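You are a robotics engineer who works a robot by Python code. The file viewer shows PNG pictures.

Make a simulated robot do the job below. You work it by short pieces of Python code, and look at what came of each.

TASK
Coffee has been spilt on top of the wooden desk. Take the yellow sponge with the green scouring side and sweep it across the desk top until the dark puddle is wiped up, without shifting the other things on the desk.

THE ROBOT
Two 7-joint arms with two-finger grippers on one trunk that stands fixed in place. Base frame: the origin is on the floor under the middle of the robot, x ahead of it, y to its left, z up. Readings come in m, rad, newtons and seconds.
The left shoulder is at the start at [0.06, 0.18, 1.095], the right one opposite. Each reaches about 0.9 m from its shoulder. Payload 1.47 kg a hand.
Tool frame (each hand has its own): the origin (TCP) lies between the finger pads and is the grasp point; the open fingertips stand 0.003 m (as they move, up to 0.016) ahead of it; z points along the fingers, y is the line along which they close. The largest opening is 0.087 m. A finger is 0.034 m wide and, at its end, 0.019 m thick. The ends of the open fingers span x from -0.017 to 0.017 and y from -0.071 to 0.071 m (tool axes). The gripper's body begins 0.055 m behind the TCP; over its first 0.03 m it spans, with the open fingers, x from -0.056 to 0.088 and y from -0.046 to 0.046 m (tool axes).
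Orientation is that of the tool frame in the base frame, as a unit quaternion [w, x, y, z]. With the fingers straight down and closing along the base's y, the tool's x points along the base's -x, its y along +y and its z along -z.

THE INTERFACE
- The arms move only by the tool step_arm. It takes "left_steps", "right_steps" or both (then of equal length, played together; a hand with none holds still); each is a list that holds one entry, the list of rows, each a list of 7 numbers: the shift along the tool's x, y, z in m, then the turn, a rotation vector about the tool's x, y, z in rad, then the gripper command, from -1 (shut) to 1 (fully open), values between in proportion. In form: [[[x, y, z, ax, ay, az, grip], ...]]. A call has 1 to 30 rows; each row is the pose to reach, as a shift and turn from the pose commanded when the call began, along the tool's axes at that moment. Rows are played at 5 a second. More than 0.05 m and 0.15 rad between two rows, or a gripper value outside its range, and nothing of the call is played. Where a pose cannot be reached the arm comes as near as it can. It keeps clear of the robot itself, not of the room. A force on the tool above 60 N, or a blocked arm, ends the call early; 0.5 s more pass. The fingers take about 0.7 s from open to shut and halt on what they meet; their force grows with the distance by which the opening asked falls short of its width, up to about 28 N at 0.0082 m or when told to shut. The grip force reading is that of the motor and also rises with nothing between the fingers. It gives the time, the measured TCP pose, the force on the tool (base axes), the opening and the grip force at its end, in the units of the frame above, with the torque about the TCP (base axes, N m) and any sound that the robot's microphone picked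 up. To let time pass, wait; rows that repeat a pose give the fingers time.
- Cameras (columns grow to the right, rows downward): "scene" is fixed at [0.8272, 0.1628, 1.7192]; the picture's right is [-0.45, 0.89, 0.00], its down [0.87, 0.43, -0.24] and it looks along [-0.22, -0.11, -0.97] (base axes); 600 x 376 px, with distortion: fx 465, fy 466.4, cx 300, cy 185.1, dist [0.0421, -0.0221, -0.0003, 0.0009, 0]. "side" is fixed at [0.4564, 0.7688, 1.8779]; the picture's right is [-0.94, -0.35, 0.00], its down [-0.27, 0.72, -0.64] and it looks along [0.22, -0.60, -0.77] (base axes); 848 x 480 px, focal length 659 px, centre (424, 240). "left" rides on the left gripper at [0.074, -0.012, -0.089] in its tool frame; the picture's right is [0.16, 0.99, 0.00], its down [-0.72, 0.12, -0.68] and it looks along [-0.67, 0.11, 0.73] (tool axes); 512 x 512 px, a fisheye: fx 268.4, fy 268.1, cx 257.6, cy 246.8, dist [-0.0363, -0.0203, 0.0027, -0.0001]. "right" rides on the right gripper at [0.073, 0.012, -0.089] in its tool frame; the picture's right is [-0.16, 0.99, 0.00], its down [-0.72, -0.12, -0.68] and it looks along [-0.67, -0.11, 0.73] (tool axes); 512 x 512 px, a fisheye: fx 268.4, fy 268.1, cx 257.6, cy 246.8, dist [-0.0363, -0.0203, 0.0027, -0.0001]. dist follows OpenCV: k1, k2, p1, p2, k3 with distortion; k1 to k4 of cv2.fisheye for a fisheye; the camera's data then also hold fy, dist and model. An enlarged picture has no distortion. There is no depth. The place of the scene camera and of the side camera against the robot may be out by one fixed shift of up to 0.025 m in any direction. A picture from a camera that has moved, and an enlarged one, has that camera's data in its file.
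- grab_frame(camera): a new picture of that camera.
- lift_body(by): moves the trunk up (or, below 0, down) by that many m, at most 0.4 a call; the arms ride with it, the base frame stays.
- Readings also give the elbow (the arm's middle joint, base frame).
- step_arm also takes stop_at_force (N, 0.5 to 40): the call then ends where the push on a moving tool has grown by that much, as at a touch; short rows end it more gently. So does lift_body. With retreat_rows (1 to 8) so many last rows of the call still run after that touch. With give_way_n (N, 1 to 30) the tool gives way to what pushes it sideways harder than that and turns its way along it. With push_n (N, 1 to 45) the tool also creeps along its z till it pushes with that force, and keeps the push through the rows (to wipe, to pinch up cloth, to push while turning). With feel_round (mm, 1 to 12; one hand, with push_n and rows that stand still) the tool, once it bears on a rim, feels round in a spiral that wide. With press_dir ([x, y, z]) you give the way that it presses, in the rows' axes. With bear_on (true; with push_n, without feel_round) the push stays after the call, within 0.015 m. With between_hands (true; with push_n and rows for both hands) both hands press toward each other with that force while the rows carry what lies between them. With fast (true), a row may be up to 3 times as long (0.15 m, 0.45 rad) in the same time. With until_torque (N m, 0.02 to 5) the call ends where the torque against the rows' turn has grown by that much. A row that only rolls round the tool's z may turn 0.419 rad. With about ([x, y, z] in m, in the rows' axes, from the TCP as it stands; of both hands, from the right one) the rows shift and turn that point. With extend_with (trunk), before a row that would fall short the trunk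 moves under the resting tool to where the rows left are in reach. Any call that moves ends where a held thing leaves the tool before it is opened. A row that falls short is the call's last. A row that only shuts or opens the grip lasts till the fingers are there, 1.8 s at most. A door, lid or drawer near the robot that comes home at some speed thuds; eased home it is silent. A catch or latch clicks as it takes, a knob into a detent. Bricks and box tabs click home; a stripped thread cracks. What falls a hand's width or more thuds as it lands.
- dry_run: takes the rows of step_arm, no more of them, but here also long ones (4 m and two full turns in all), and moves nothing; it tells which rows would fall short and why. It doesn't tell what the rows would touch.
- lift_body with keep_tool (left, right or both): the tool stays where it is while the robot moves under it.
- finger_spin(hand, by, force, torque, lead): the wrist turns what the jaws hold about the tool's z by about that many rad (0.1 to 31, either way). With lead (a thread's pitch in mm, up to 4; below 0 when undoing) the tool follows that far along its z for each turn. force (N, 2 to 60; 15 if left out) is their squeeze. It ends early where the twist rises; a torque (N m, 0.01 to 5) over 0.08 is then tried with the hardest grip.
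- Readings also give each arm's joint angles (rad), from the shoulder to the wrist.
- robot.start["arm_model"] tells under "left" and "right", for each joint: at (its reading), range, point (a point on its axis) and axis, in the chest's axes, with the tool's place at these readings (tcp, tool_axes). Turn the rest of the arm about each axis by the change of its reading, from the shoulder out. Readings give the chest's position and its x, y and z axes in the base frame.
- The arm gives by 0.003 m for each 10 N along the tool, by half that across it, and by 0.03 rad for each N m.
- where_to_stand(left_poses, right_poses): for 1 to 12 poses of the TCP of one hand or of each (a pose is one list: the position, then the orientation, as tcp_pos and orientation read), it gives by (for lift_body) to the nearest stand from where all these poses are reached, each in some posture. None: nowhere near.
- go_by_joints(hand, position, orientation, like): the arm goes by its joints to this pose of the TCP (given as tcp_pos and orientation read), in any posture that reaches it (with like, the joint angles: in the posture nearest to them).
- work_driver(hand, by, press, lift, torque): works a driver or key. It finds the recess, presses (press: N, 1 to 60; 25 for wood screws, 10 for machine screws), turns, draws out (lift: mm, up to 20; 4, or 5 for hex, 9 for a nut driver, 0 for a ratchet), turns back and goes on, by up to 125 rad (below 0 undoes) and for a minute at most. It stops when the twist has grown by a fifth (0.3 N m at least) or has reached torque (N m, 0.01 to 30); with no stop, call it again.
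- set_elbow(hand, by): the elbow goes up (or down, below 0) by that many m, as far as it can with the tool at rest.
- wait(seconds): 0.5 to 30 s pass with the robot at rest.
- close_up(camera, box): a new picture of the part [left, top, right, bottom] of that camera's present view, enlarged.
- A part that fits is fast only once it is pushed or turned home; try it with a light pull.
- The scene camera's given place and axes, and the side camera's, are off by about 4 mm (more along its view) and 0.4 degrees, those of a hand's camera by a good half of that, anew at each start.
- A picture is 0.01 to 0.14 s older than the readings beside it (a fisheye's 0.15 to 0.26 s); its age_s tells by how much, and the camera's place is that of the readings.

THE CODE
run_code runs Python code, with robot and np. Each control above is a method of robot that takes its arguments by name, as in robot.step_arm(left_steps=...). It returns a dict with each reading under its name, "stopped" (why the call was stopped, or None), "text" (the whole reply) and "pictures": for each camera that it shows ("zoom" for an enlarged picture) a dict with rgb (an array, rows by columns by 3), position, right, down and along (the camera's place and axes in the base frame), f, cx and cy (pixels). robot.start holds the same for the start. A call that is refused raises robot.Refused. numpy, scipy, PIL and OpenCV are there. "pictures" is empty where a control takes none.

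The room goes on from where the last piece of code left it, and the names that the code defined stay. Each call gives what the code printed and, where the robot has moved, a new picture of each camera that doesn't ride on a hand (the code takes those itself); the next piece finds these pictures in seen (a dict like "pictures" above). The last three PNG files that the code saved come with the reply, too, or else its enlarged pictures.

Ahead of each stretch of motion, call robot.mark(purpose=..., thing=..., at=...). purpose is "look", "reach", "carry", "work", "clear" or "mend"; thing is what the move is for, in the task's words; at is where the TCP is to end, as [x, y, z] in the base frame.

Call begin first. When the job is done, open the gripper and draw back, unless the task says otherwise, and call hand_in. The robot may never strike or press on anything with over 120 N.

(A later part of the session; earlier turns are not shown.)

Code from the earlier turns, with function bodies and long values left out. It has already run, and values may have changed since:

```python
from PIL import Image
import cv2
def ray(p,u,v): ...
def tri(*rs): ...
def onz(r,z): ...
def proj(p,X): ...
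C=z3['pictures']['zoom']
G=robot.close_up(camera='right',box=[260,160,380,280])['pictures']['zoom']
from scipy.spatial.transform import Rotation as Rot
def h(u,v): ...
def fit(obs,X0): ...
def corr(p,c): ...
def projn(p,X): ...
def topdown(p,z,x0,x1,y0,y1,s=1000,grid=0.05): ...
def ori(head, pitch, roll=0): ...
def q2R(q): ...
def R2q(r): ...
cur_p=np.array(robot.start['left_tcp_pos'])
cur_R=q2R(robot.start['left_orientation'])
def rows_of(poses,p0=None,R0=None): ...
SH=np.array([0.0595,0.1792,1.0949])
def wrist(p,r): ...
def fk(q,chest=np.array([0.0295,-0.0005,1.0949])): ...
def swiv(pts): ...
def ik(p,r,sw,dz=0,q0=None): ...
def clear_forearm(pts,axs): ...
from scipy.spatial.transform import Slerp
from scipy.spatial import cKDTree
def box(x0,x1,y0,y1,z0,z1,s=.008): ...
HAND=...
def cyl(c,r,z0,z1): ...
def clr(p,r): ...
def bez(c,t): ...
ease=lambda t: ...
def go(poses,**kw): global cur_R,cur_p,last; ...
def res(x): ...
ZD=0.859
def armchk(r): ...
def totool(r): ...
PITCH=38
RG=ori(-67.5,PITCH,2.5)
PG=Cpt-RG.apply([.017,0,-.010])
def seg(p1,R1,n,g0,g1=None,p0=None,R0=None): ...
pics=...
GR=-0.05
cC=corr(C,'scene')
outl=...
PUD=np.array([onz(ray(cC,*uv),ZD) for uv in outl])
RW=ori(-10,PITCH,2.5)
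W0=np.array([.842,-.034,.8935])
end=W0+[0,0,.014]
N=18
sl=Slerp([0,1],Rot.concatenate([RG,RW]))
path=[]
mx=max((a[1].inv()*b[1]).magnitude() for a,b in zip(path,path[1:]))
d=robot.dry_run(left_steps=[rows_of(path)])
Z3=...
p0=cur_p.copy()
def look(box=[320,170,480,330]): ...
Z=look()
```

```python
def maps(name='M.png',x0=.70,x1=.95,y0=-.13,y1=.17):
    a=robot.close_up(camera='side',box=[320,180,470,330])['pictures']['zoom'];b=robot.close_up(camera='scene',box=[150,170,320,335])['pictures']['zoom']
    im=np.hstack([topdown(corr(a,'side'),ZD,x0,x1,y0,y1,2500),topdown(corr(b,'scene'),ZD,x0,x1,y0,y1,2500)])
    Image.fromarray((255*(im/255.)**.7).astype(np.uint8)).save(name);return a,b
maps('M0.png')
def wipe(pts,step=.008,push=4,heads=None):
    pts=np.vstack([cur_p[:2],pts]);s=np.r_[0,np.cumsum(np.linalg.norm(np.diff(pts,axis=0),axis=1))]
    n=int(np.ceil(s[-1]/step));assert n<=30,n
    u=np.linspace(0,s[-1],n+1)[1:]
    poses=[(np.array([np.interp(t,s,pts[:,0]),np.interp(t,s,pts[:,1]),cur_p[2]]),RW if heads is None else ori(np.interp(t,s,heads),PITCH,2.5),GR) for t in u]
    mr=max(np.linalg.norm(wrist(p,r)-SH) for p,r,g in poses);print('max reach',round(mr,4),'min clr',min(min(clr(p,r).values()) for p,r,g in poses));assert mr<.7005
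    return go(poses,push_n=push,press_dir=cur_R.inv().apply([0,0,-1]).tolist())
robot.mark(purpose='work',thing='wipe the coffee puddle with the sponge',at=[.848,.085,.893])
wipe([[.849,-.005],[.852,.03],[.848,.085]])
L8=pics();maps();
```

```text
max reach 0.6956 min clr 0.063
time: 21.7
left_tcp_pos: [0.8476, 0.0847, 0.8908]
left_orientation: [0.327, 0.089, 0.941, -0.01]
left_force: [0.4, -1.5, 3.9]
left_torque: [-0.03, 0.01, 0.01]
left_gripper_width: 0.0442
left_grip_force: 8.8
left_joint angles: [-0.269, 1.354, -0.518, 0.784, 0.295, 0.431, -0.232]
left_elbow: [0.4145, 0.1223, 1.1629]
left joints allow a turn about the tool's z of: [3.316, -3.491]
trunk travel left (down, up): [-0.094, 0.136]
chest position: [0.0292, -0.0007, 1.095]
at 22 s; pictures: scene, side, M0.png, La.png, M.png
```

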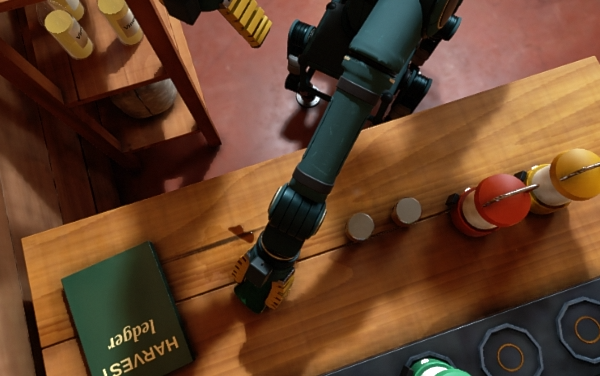

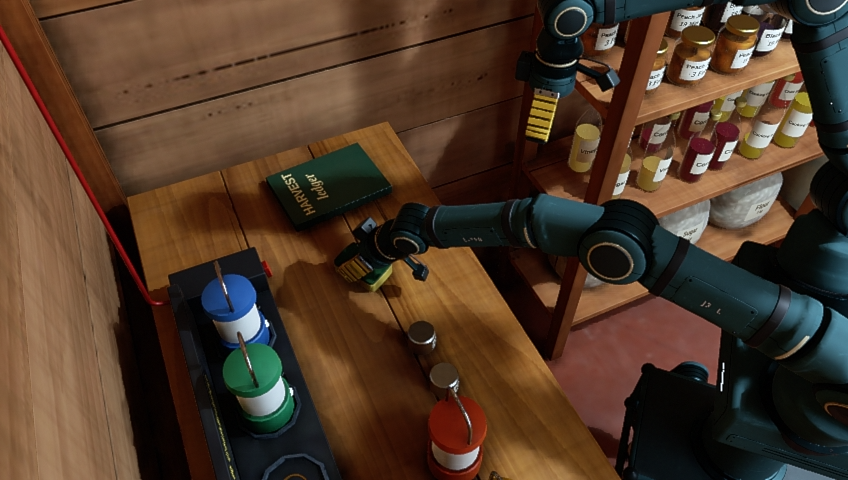

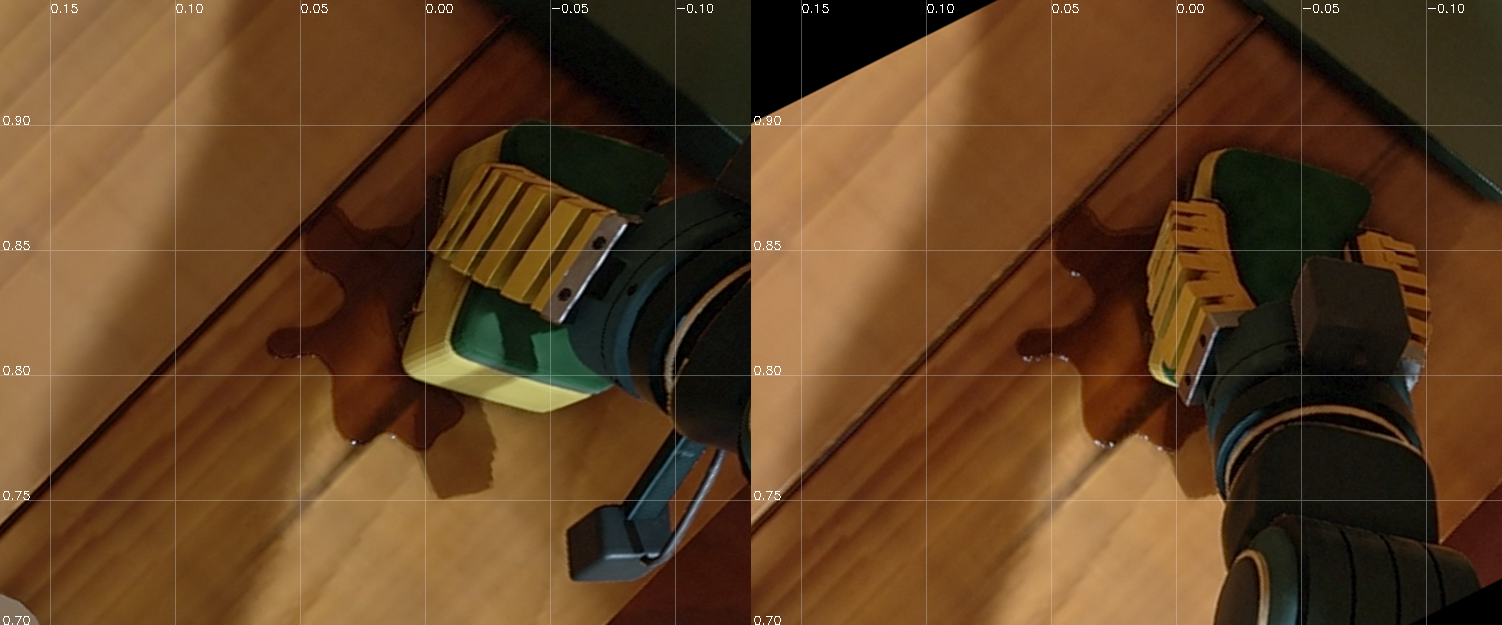

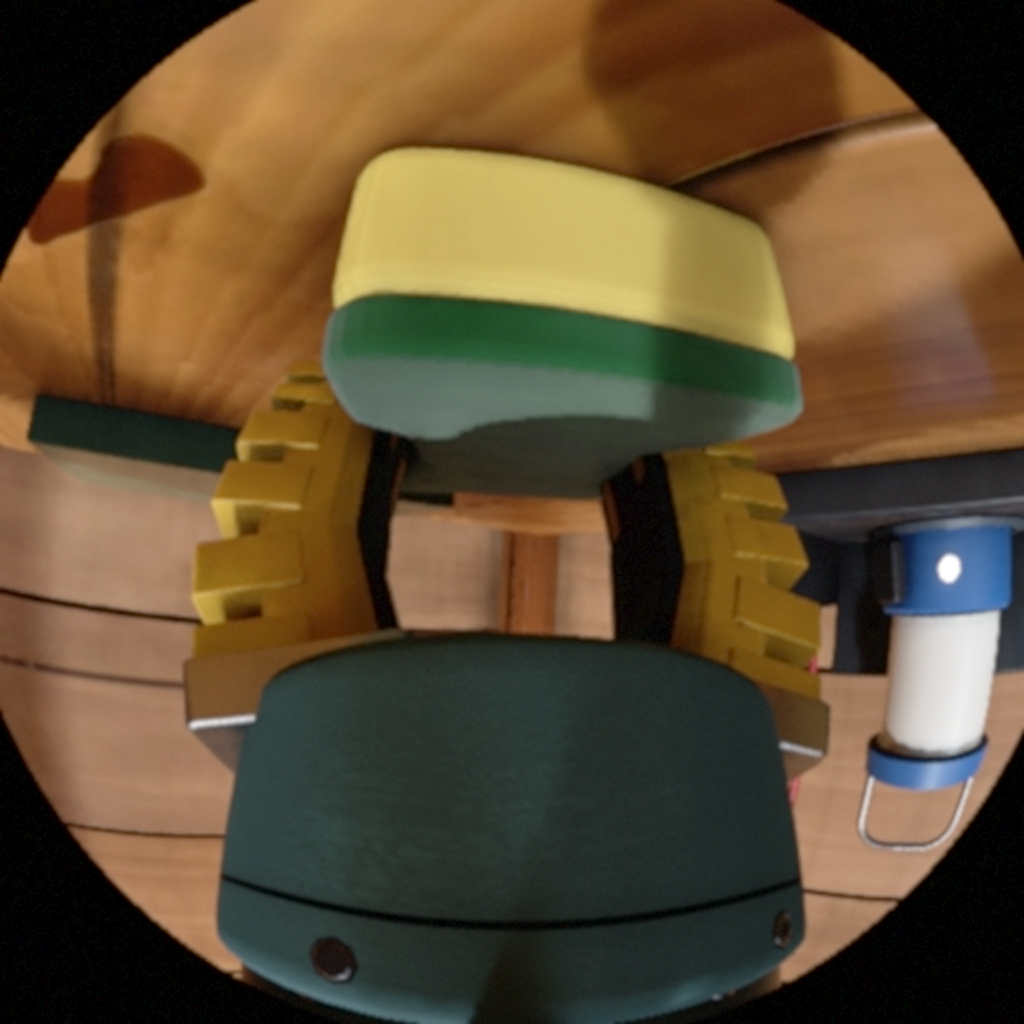

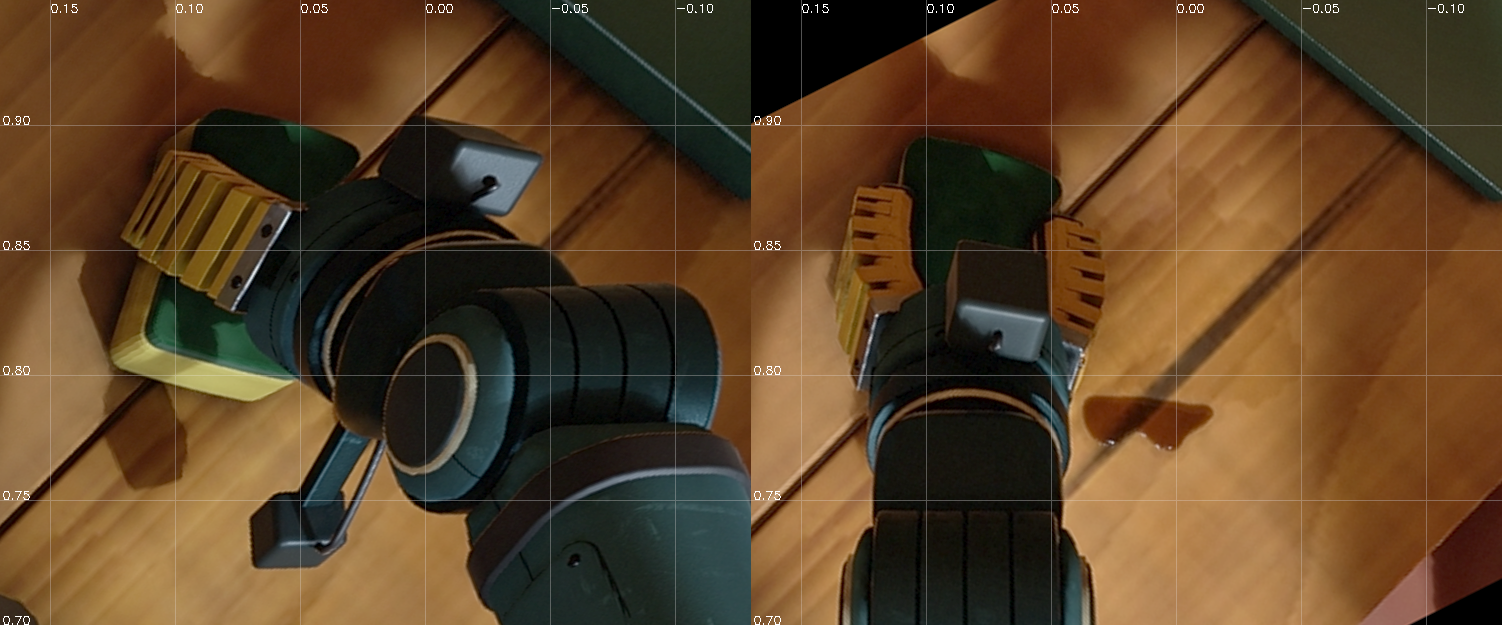

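```python
RH=cKDTree(q2R(last['right_orientation']).apply(np.vstack([HAND,box(-.017,.017,.06,.08,-.03,-.005)]))+np.array(last['right_tcp_pos']))
def rhclr(p,r,sw):
    q,c,(a,b,pts,axs)=ik(np.array(p),r,sw,q0=last['left_joint angles']);s=pts[5]+np.linspace(0,.33,34)[:,None]*axs[4];return round(RH.query(s)[0].min()-.04,3)
sw=armchk(last)
for p,hd_ in [([.795,-.05,.891],-10),([.80,-.045,.891],-20),([.80,-.045,.891],-25),([.80,0,.891],-18)]:
    print(p,hd_,[rhclr(p,ori(hd_,PITCH,2.5),s) for s in (sw,-20,-30)])
if rhclr([.80,-.045,.891],ori(-22,PITCH,2.5),-20)>.02:
    robot.mark(purpose='work',thing='wipe the coffee puddle with the sponge',at=[.80,-.047,.891])
    wipe([[.83,.088],[.812,.082],[.802,.065],[.798,.02],[.80,-.047]],heads=[-10,-10,-10,-11,-15,-22])
    L9=pics();Ma,Mb=maps()
```

```text
swivel -9.1 forearm clr 0.214
[0.795, -0.05, 0.891] -10 [np.float64(0.009), np.float64(0.009), np.float64(0.016)]
[0.8, -0.045, 0.891] -20 [np.float64(0.018), np.float64(0.014), np.float64(0.015)]
[0.8, -0.045, 0.891] -25 [np.float64(0.023), np.float64(0.017), np.float64(0.017)]
[0.8, 0, 0.891] -18 [np.float64(0.037), np.float64(0.027), np.float64(0.023)]
at 22 s; pictures: none, as the robot has not moved
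```

```python
print([rhclr([.80,-.033,.891],ori(-22,PITCH,2.5),s) for s in (-9,-20,-30)])
robot.mark(purpose='work',thing='wipe the coffee puddle with the sponge',at=[.80,-.033,.891])
wipe([[.83,.088],[.812,.082],[.802,.065],[.798,.02],[.80,-.033]],heads=[-10,-10,-11,-12,-17,-22])
L9=pics();Ma,Mb=maps();armchk(last)
```

```text
[np.float64(0.025), np.float64(0.019), np.float64(0.017)]
max reach 0.6695 min clr 0.055
time: 26.3
left_tcp_pos: [0.7999, -0.0312, 0.89]
left_orientation: [0.321, 0.186, 0.928, -0.038]
left_force: [0.1, 2.3, 4.3]
left_torque: [0.12, -0.03, 0.01]
left_gripper_width: 0.0449
left_grip_force: 9.5
left_joint angles: [-0.414, 1.306, -0.415, 0.979, 0.241, 0.328, -0.304]
left_elbow: [0.3969, 0.0768, 1.1977]
left joints allow a turn about the tool's z of: [3.491, -3.84]
trunk travel left (down, up): [-0.094, 0.136]
chest position: [0.0292, -0.0002, 1.095]
swivel -3.7 forearm clr 0.288
at 26 s; pictures: scene, side, La.png, M.png
```

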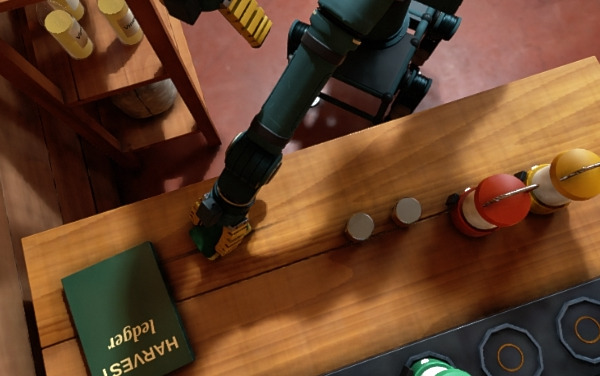

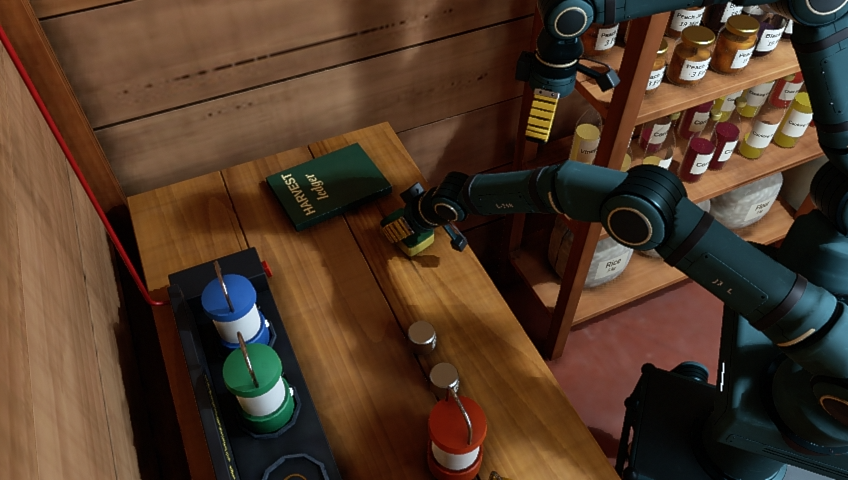

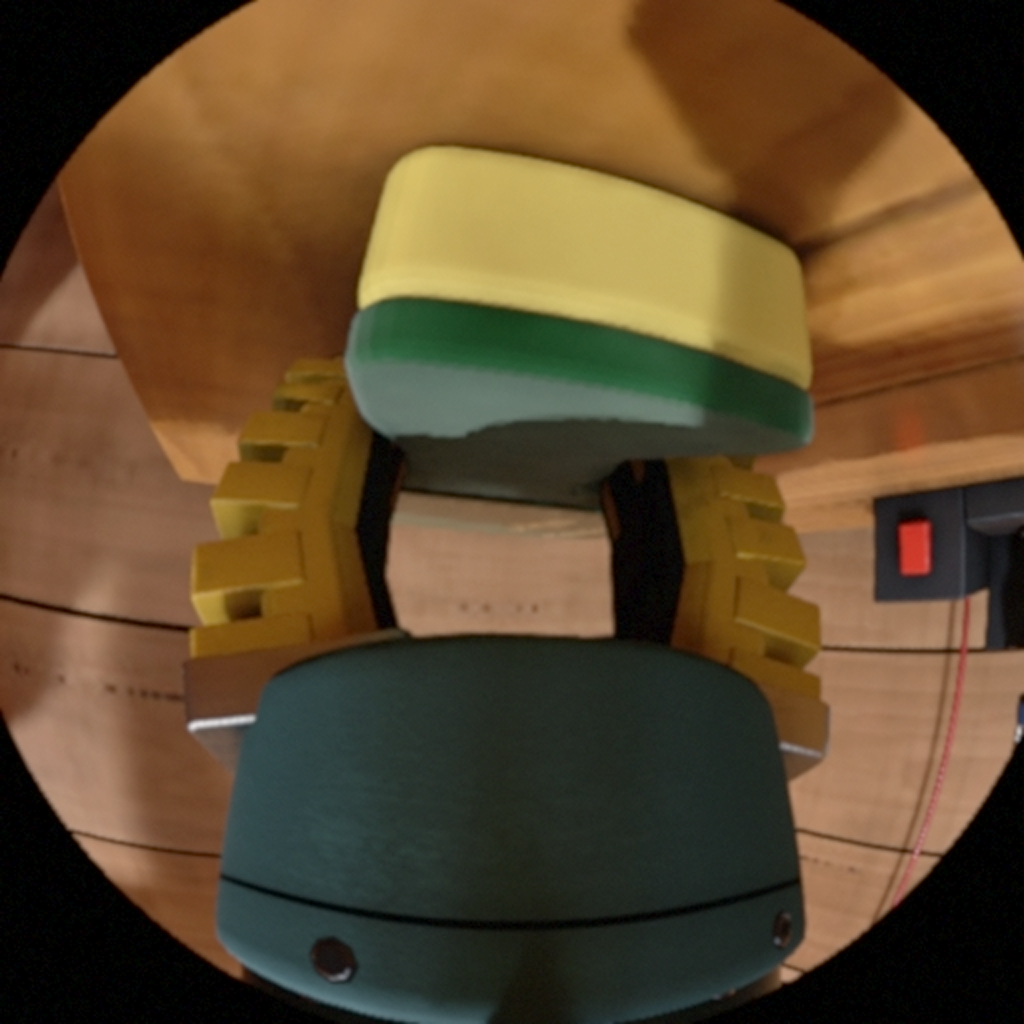

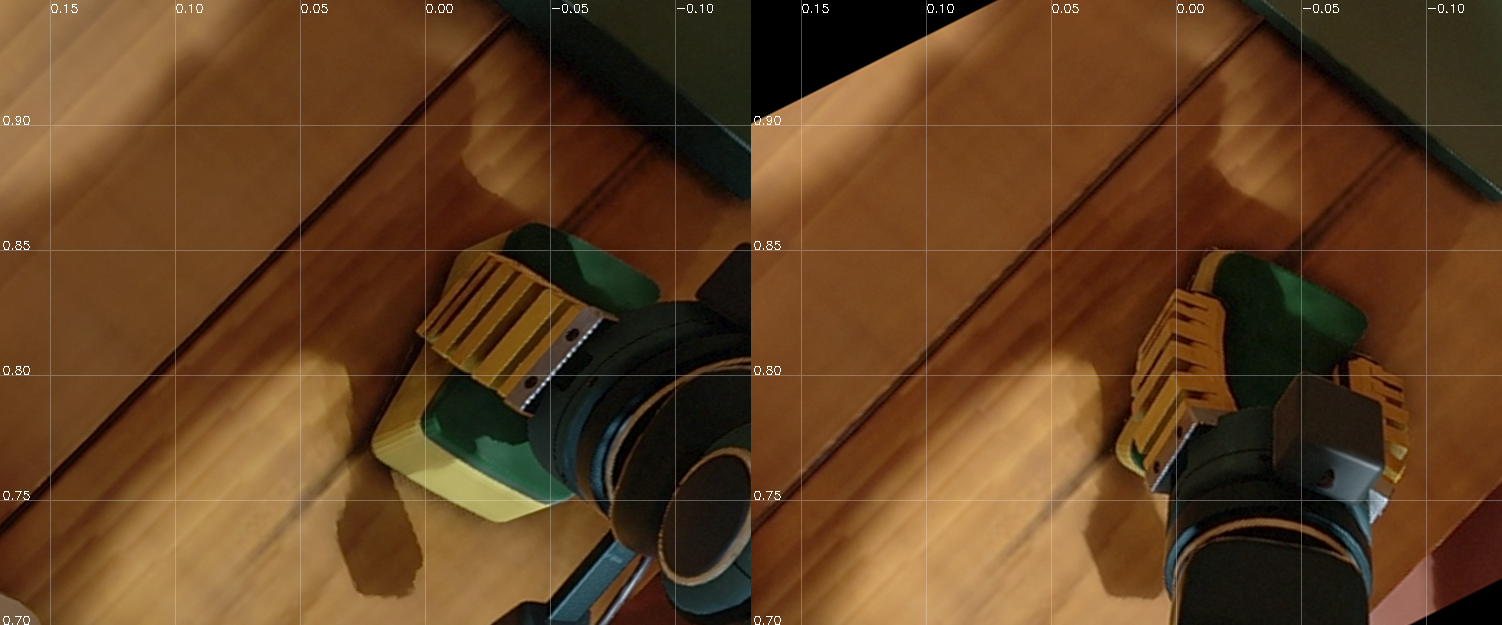

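```python
robot.mark(purpose='work',thing='wipe the coffee puddle with the sponge',at=[.835,.115,.89])
wipe([[.822,-.04],[.838,-.036],[.846,-.022],[.851,0],[.853,.03],[.847,.075],[.835,.115]],heads=[-22,-17,-14,-12,-11,-11,-16,-24],step=.009)
L10=pics();Ma,Mb=maps();armchk(last)
Z3=robot.close_up(camera='right',box=[260,160,380,280])['pictures']['zoom'];Image.fromarray(cv2.resize(np.hstack([G['rgb'],Z3['rgb']]),None,fx=1.5,fy=1.5,interpolation=cv2.INTER_CUBIC)).save('Z3.png')
```

```text
max reach 0.6957 min clr 0.017
time: 31.2
left_tcp_pos: [0.8352, 0.1131, 0.8911]
left_orientation: [0.324, 0.203, 0.923, -0.051]
left_force: [0.2, -2.6, 4.9]
left_torque: [-0.06, 0.01, -0.01]
left_gripper_width: 0.0441
left_grip_force: 9.2
left_joint angles: [-0.091, 1.25, -0.213, 0.867, 0.232, 0.424, -0.642]
left_elbow: [0.4179, 0.1839, 1.1779]
left joints allow a turn about the tool's z of: [2.967, -4.014]
trunk travel left (down, up): [-0.094, 0.136]
chest position: [0.0292, -0.0007, 1.095]
swivel 8.5 forearm clr 0.156
at 31 s; pictures: scene, side, La.png, M.png, Z3.png
```

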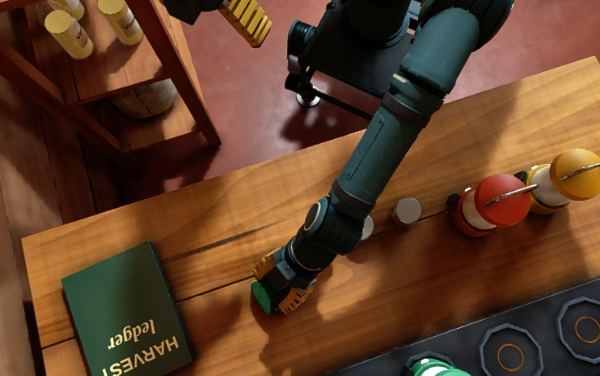

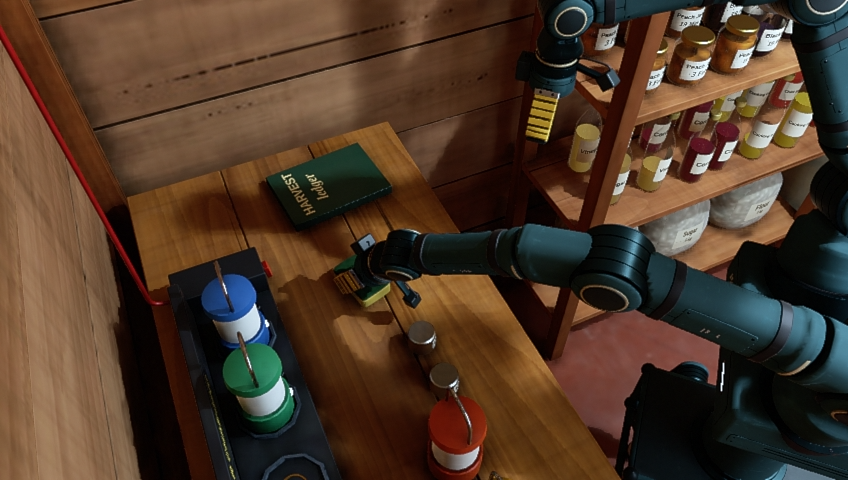

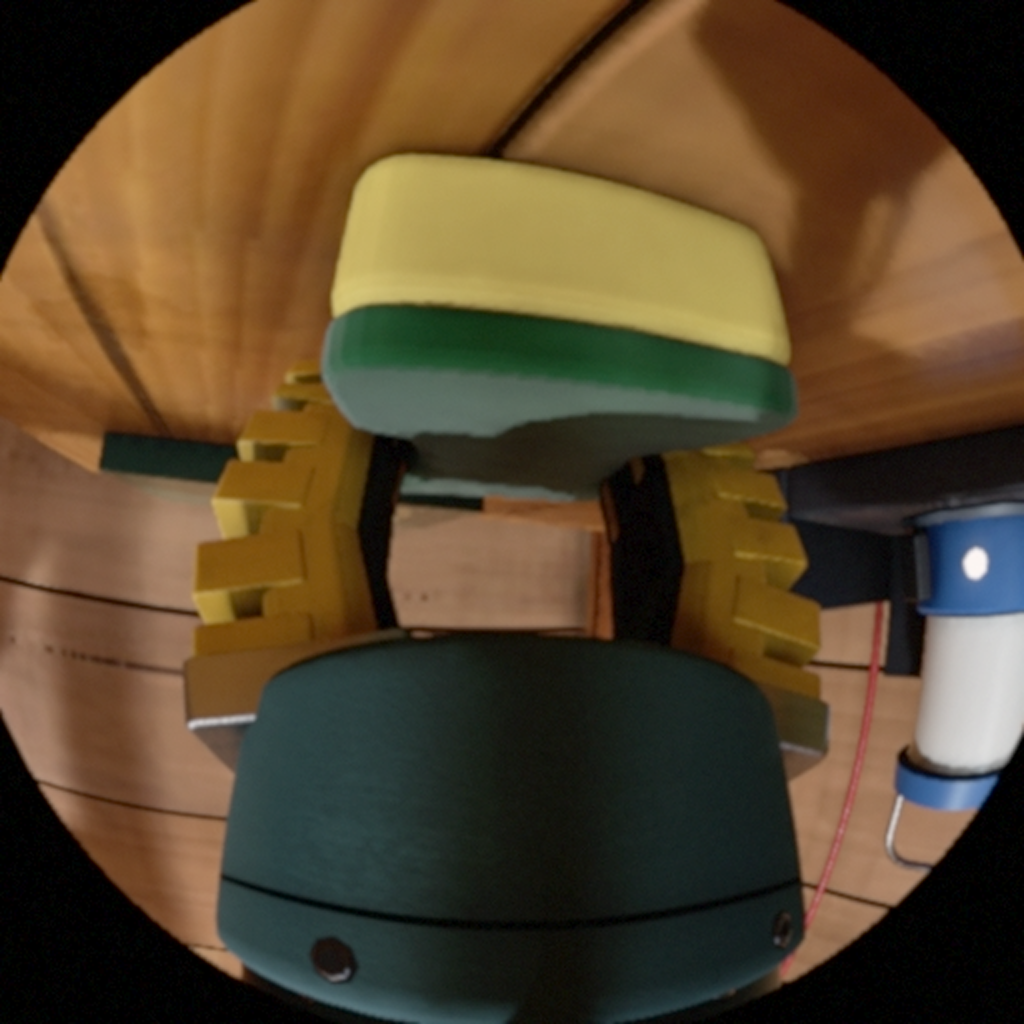

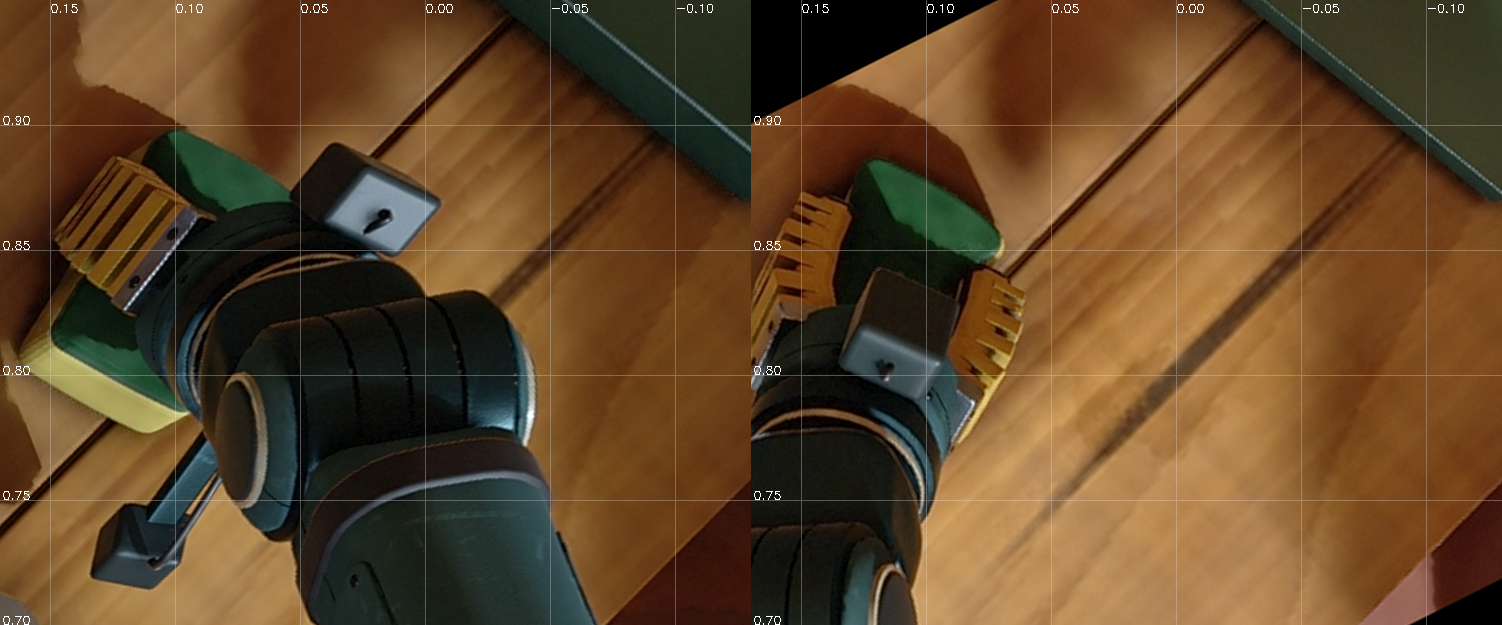

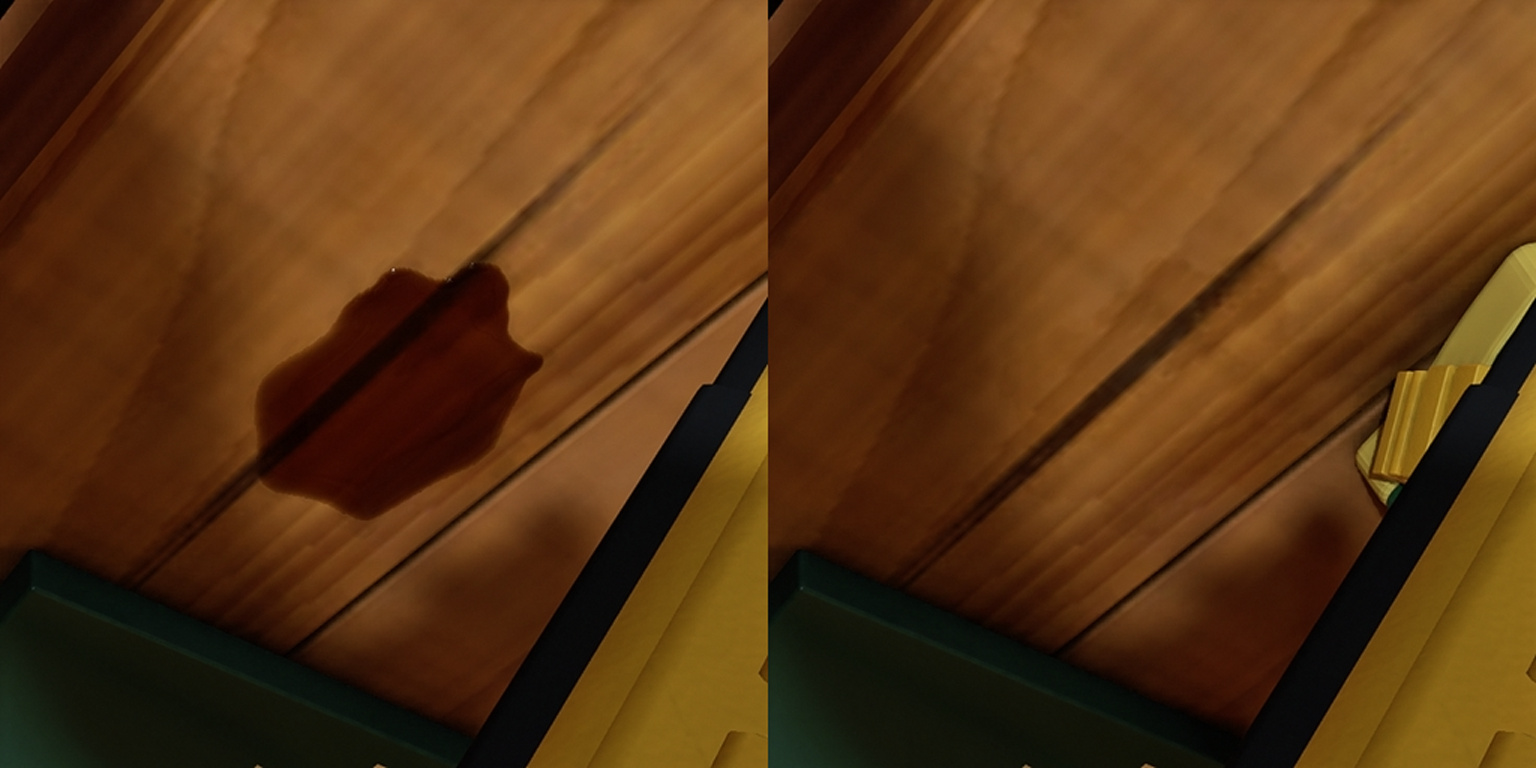

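```python
robot.mark(purpose='work',thing='wipe the last film of coffee with the sponge',at=[.812,.075,.89])
wipe([[.826,.085],[.806,.045],[.80,0],[.802,-.03],[.808,-.035],[.811,-.025],[.806,.03],[.812,.075]],heads=[-24,-20,-17,-19,-22,-22,-21,-18,-18],step=.0093)
L10=pics();Ma,Mb=maps();armchk(last)
Z3=robot.close_up(camera='right',box=[260,160,380,280])['pictures']['zoom'];Image.fromarray(cv2.resize(np.hstack([G['rgb'],Z3['rgb']]),None,fx=1.5,fy=1.5,interpolation=cv2.INTER_CUBIC)).save('Z3.png')
```

```text
max reach 0.664 min clr 0.021
time: 37.4
left_tcp_pos: [0.8108, 0.0761, 0.8918]
left_orientation: [0.326, 0.157, 0.932, -0.03]
left_force: [-0.2, -2.0, 4.4]
left_torque: [-0.03, -0.01, -0.01]
left_gripper_width: 0.0441
left_grip_force: 9.1
left_joint angles: [-0.244, 1.208, -0.339, 1.054, 0.222, 0.288, -0.422]
left_elbow: [0.4064, 0.1457, 1.209]
left joints allow a turn about the tool's z of: [3.491, -4.014]
trunk travel left (down, up): [-0.094, 0.136]
chest position: [0.0292, -0.0005, 1.095]
swivel 1.8 forearm clr 0.204
at 37 s; pictures: scene, side, La.png, M.png, Z3.png
```

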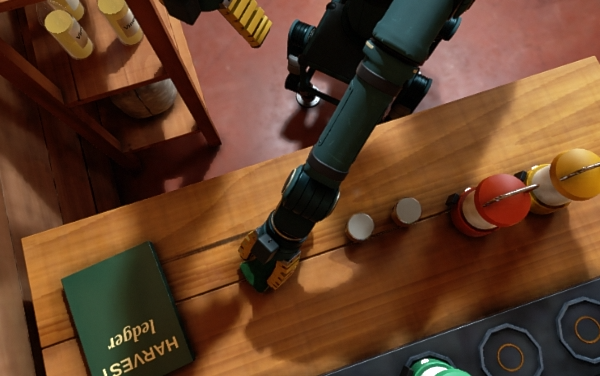

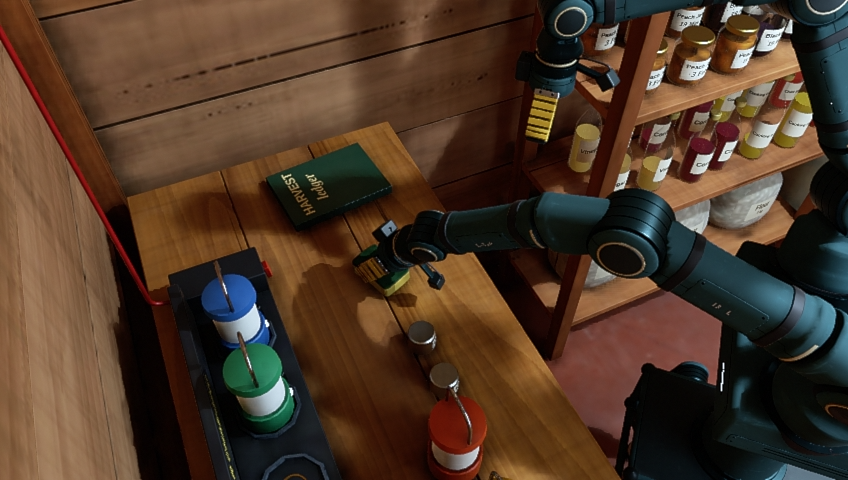

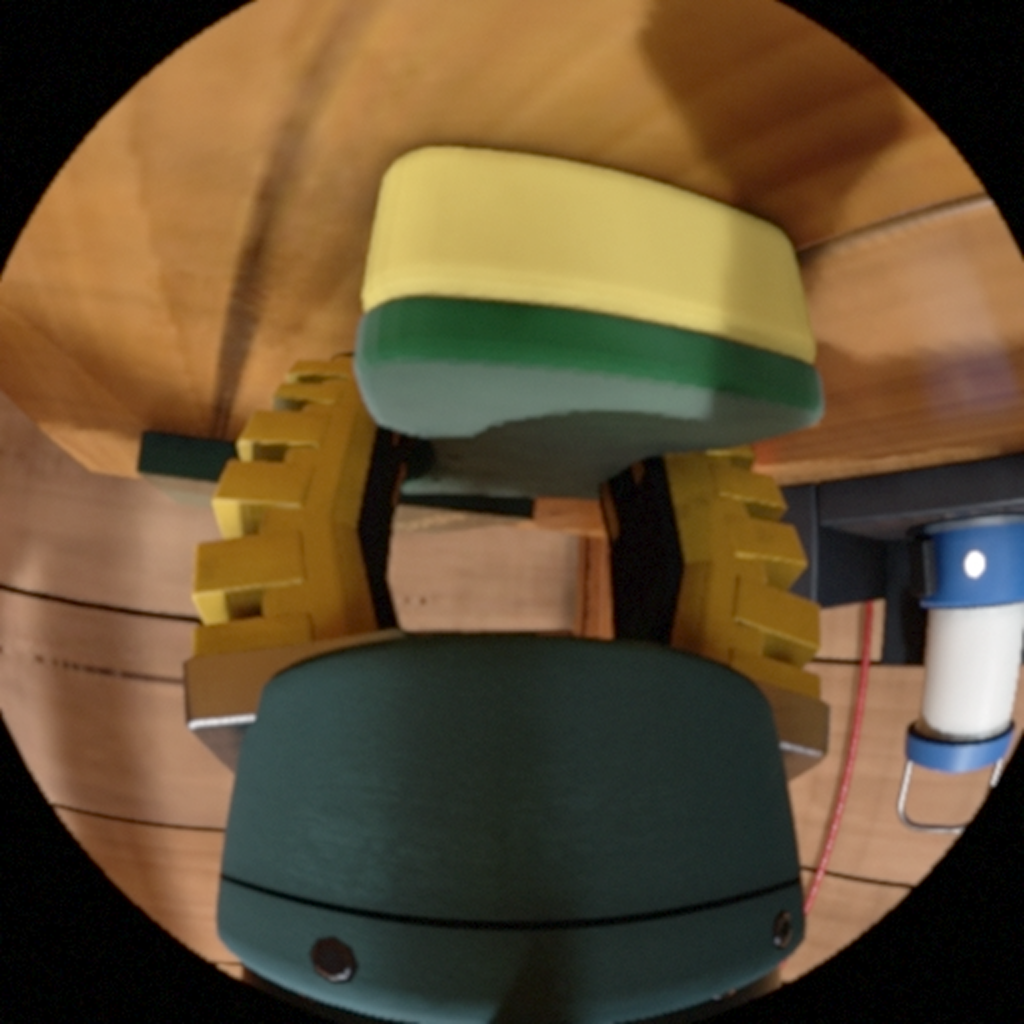

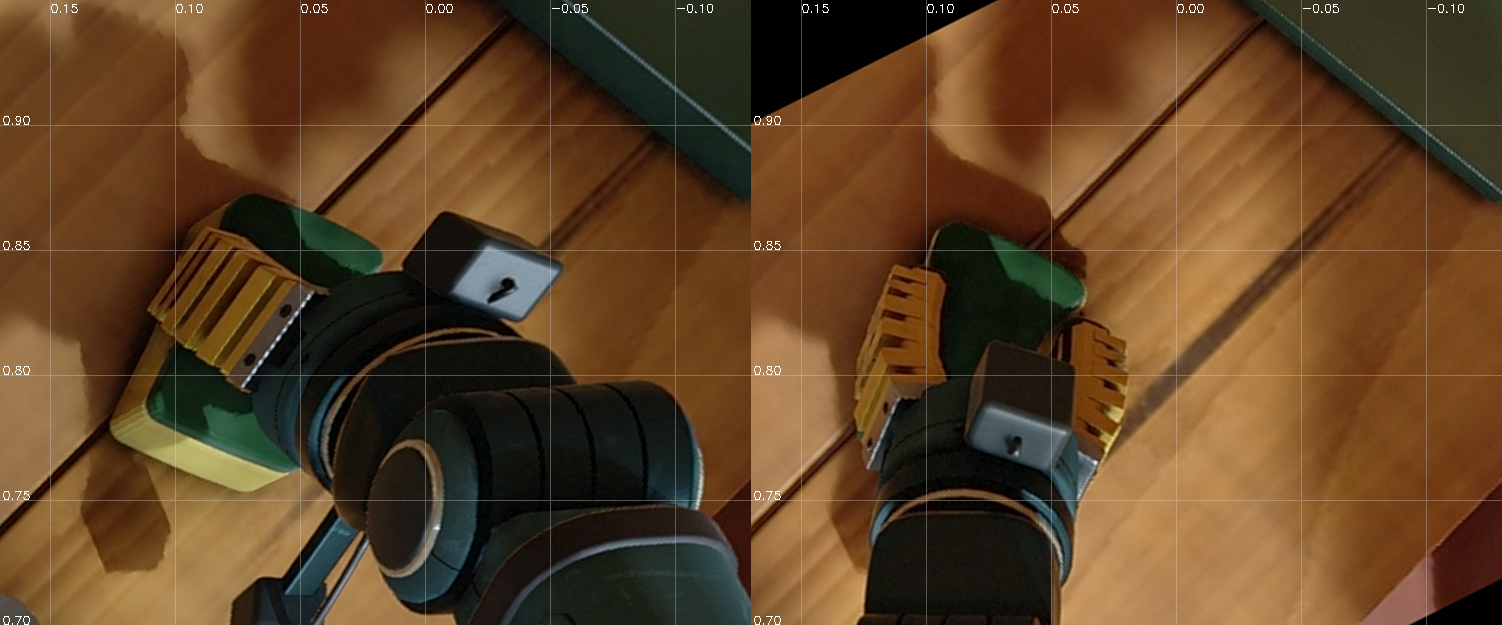

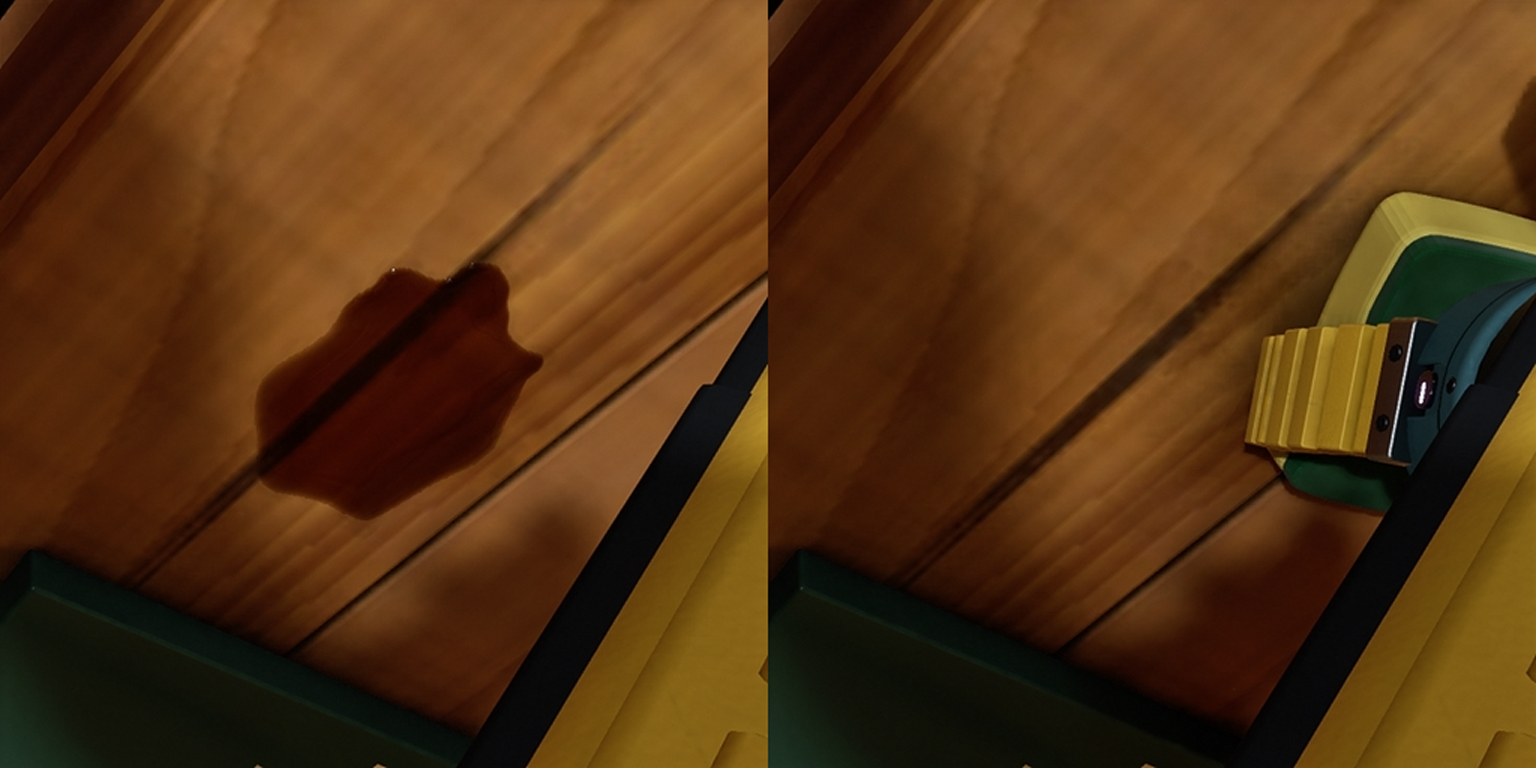

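```python
PB=np.array([.7845,.228,.8935]);RB=ori(-67.5,PITCH,2.5)
end=PB+[0,0,.03];N=16;p0=cur_p.copy();sl=Slerp([0,1],Rot.concatenate([cur_R,RB]))
path=[]
for i in range(1,N+1):
    t=ease(i/N)
    path.append((bez([p0,p0+[0,0,.075],[.80,.15,.97],end+[0,-.005,.04],end],t),sl(ease(np.clip((t-.03)/.97,0,1))),GR))
print([min(clr(p,r).values()) for p,r,g in path],clr(PB,RB))
mx=max((a[1].inv()*b[1]).magnitude() for a,b in zip(path,path[1:]));mr=max(np.linalg.norm(wrist(p,r)-SH) for p,r,g in path);print(mx,mr)
cf=[round(clear_forearm(*ik(p,RB,s)[2][2:]),3) for p in (end,PB) for s in (25,45,55)];print(cf)
d=robot.dry_run(left_steps=[rows_of(path)]);print(d['text'])
if d['text'].startswith('every') and mx<.15 and mr<.698 and cf[2]>.015:
    robot.mark(purpose='carry',thing='yellow sponge back to its place',at=PB.tolist())
    go(path);sw=armchk(last);print('predicted',clear_forearm(*ik(PB,RB,sw)[2][2:]))
    L11=pics();Ma,Mb=maps()
    Z3=robot.close_up(camera='right',box=[260,160,380,280])['pictures']['zoom'];Image.fromarray(cv2.resize(np.hstack([G['rgb'],Z3['rgb']]),None,fx=1.5,fy=1.5,interpolation=cv2.INTER_CUBIC)).save('Z3.png')
```

```text
[0.047, 0.049, 0.049, 0.047, 0.045, 0.049, 0.053, 0.056, 0.06, 0.057, 0.043, 0.034, 0.027, 0.023, 0.021, 0.02] {'red': 0.085, 'green': 0.055, 'jar1': 0.017, 'jar2': 0.068}
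0.12315847142532732 0.6916101763935149
[np.float64(0.038), np.float64(0.025), np.float64(0.018), np.float64(0.018), np.float64(0.004), np.float64(-0.004)]
every row is in reach
time: 40.8
left_tcp_pos: [0.7843, 0.2264, 0.9233]
left_orientation: [0.282, 0.53, 0.783, -0.161]
left_force: [0.0, 0.9, -0.6]
left_torque: [0.03, 0.02, -0.01]
left_gripper_width: 0.0435
left_grip_force: 8.0
left_joint angles: [0.288, 1.232, 0.234, 0.618, 0.099, 1.087, -1.51]
left_elbow: [0.4035, 0.2962, 1.1446]
left joints allow a turn about the tool's z of: [1.571, -4.712]
trunk travel left (down, up): [-0.094, 0.136]
chest position: [0.0296, -0.0005, 1.095]
swivel 32.2 forearm clr 0.035
predicted 0.012962297416778543
at 41 s; pictures: scene, side, La.png, M.png, Z3.png
```

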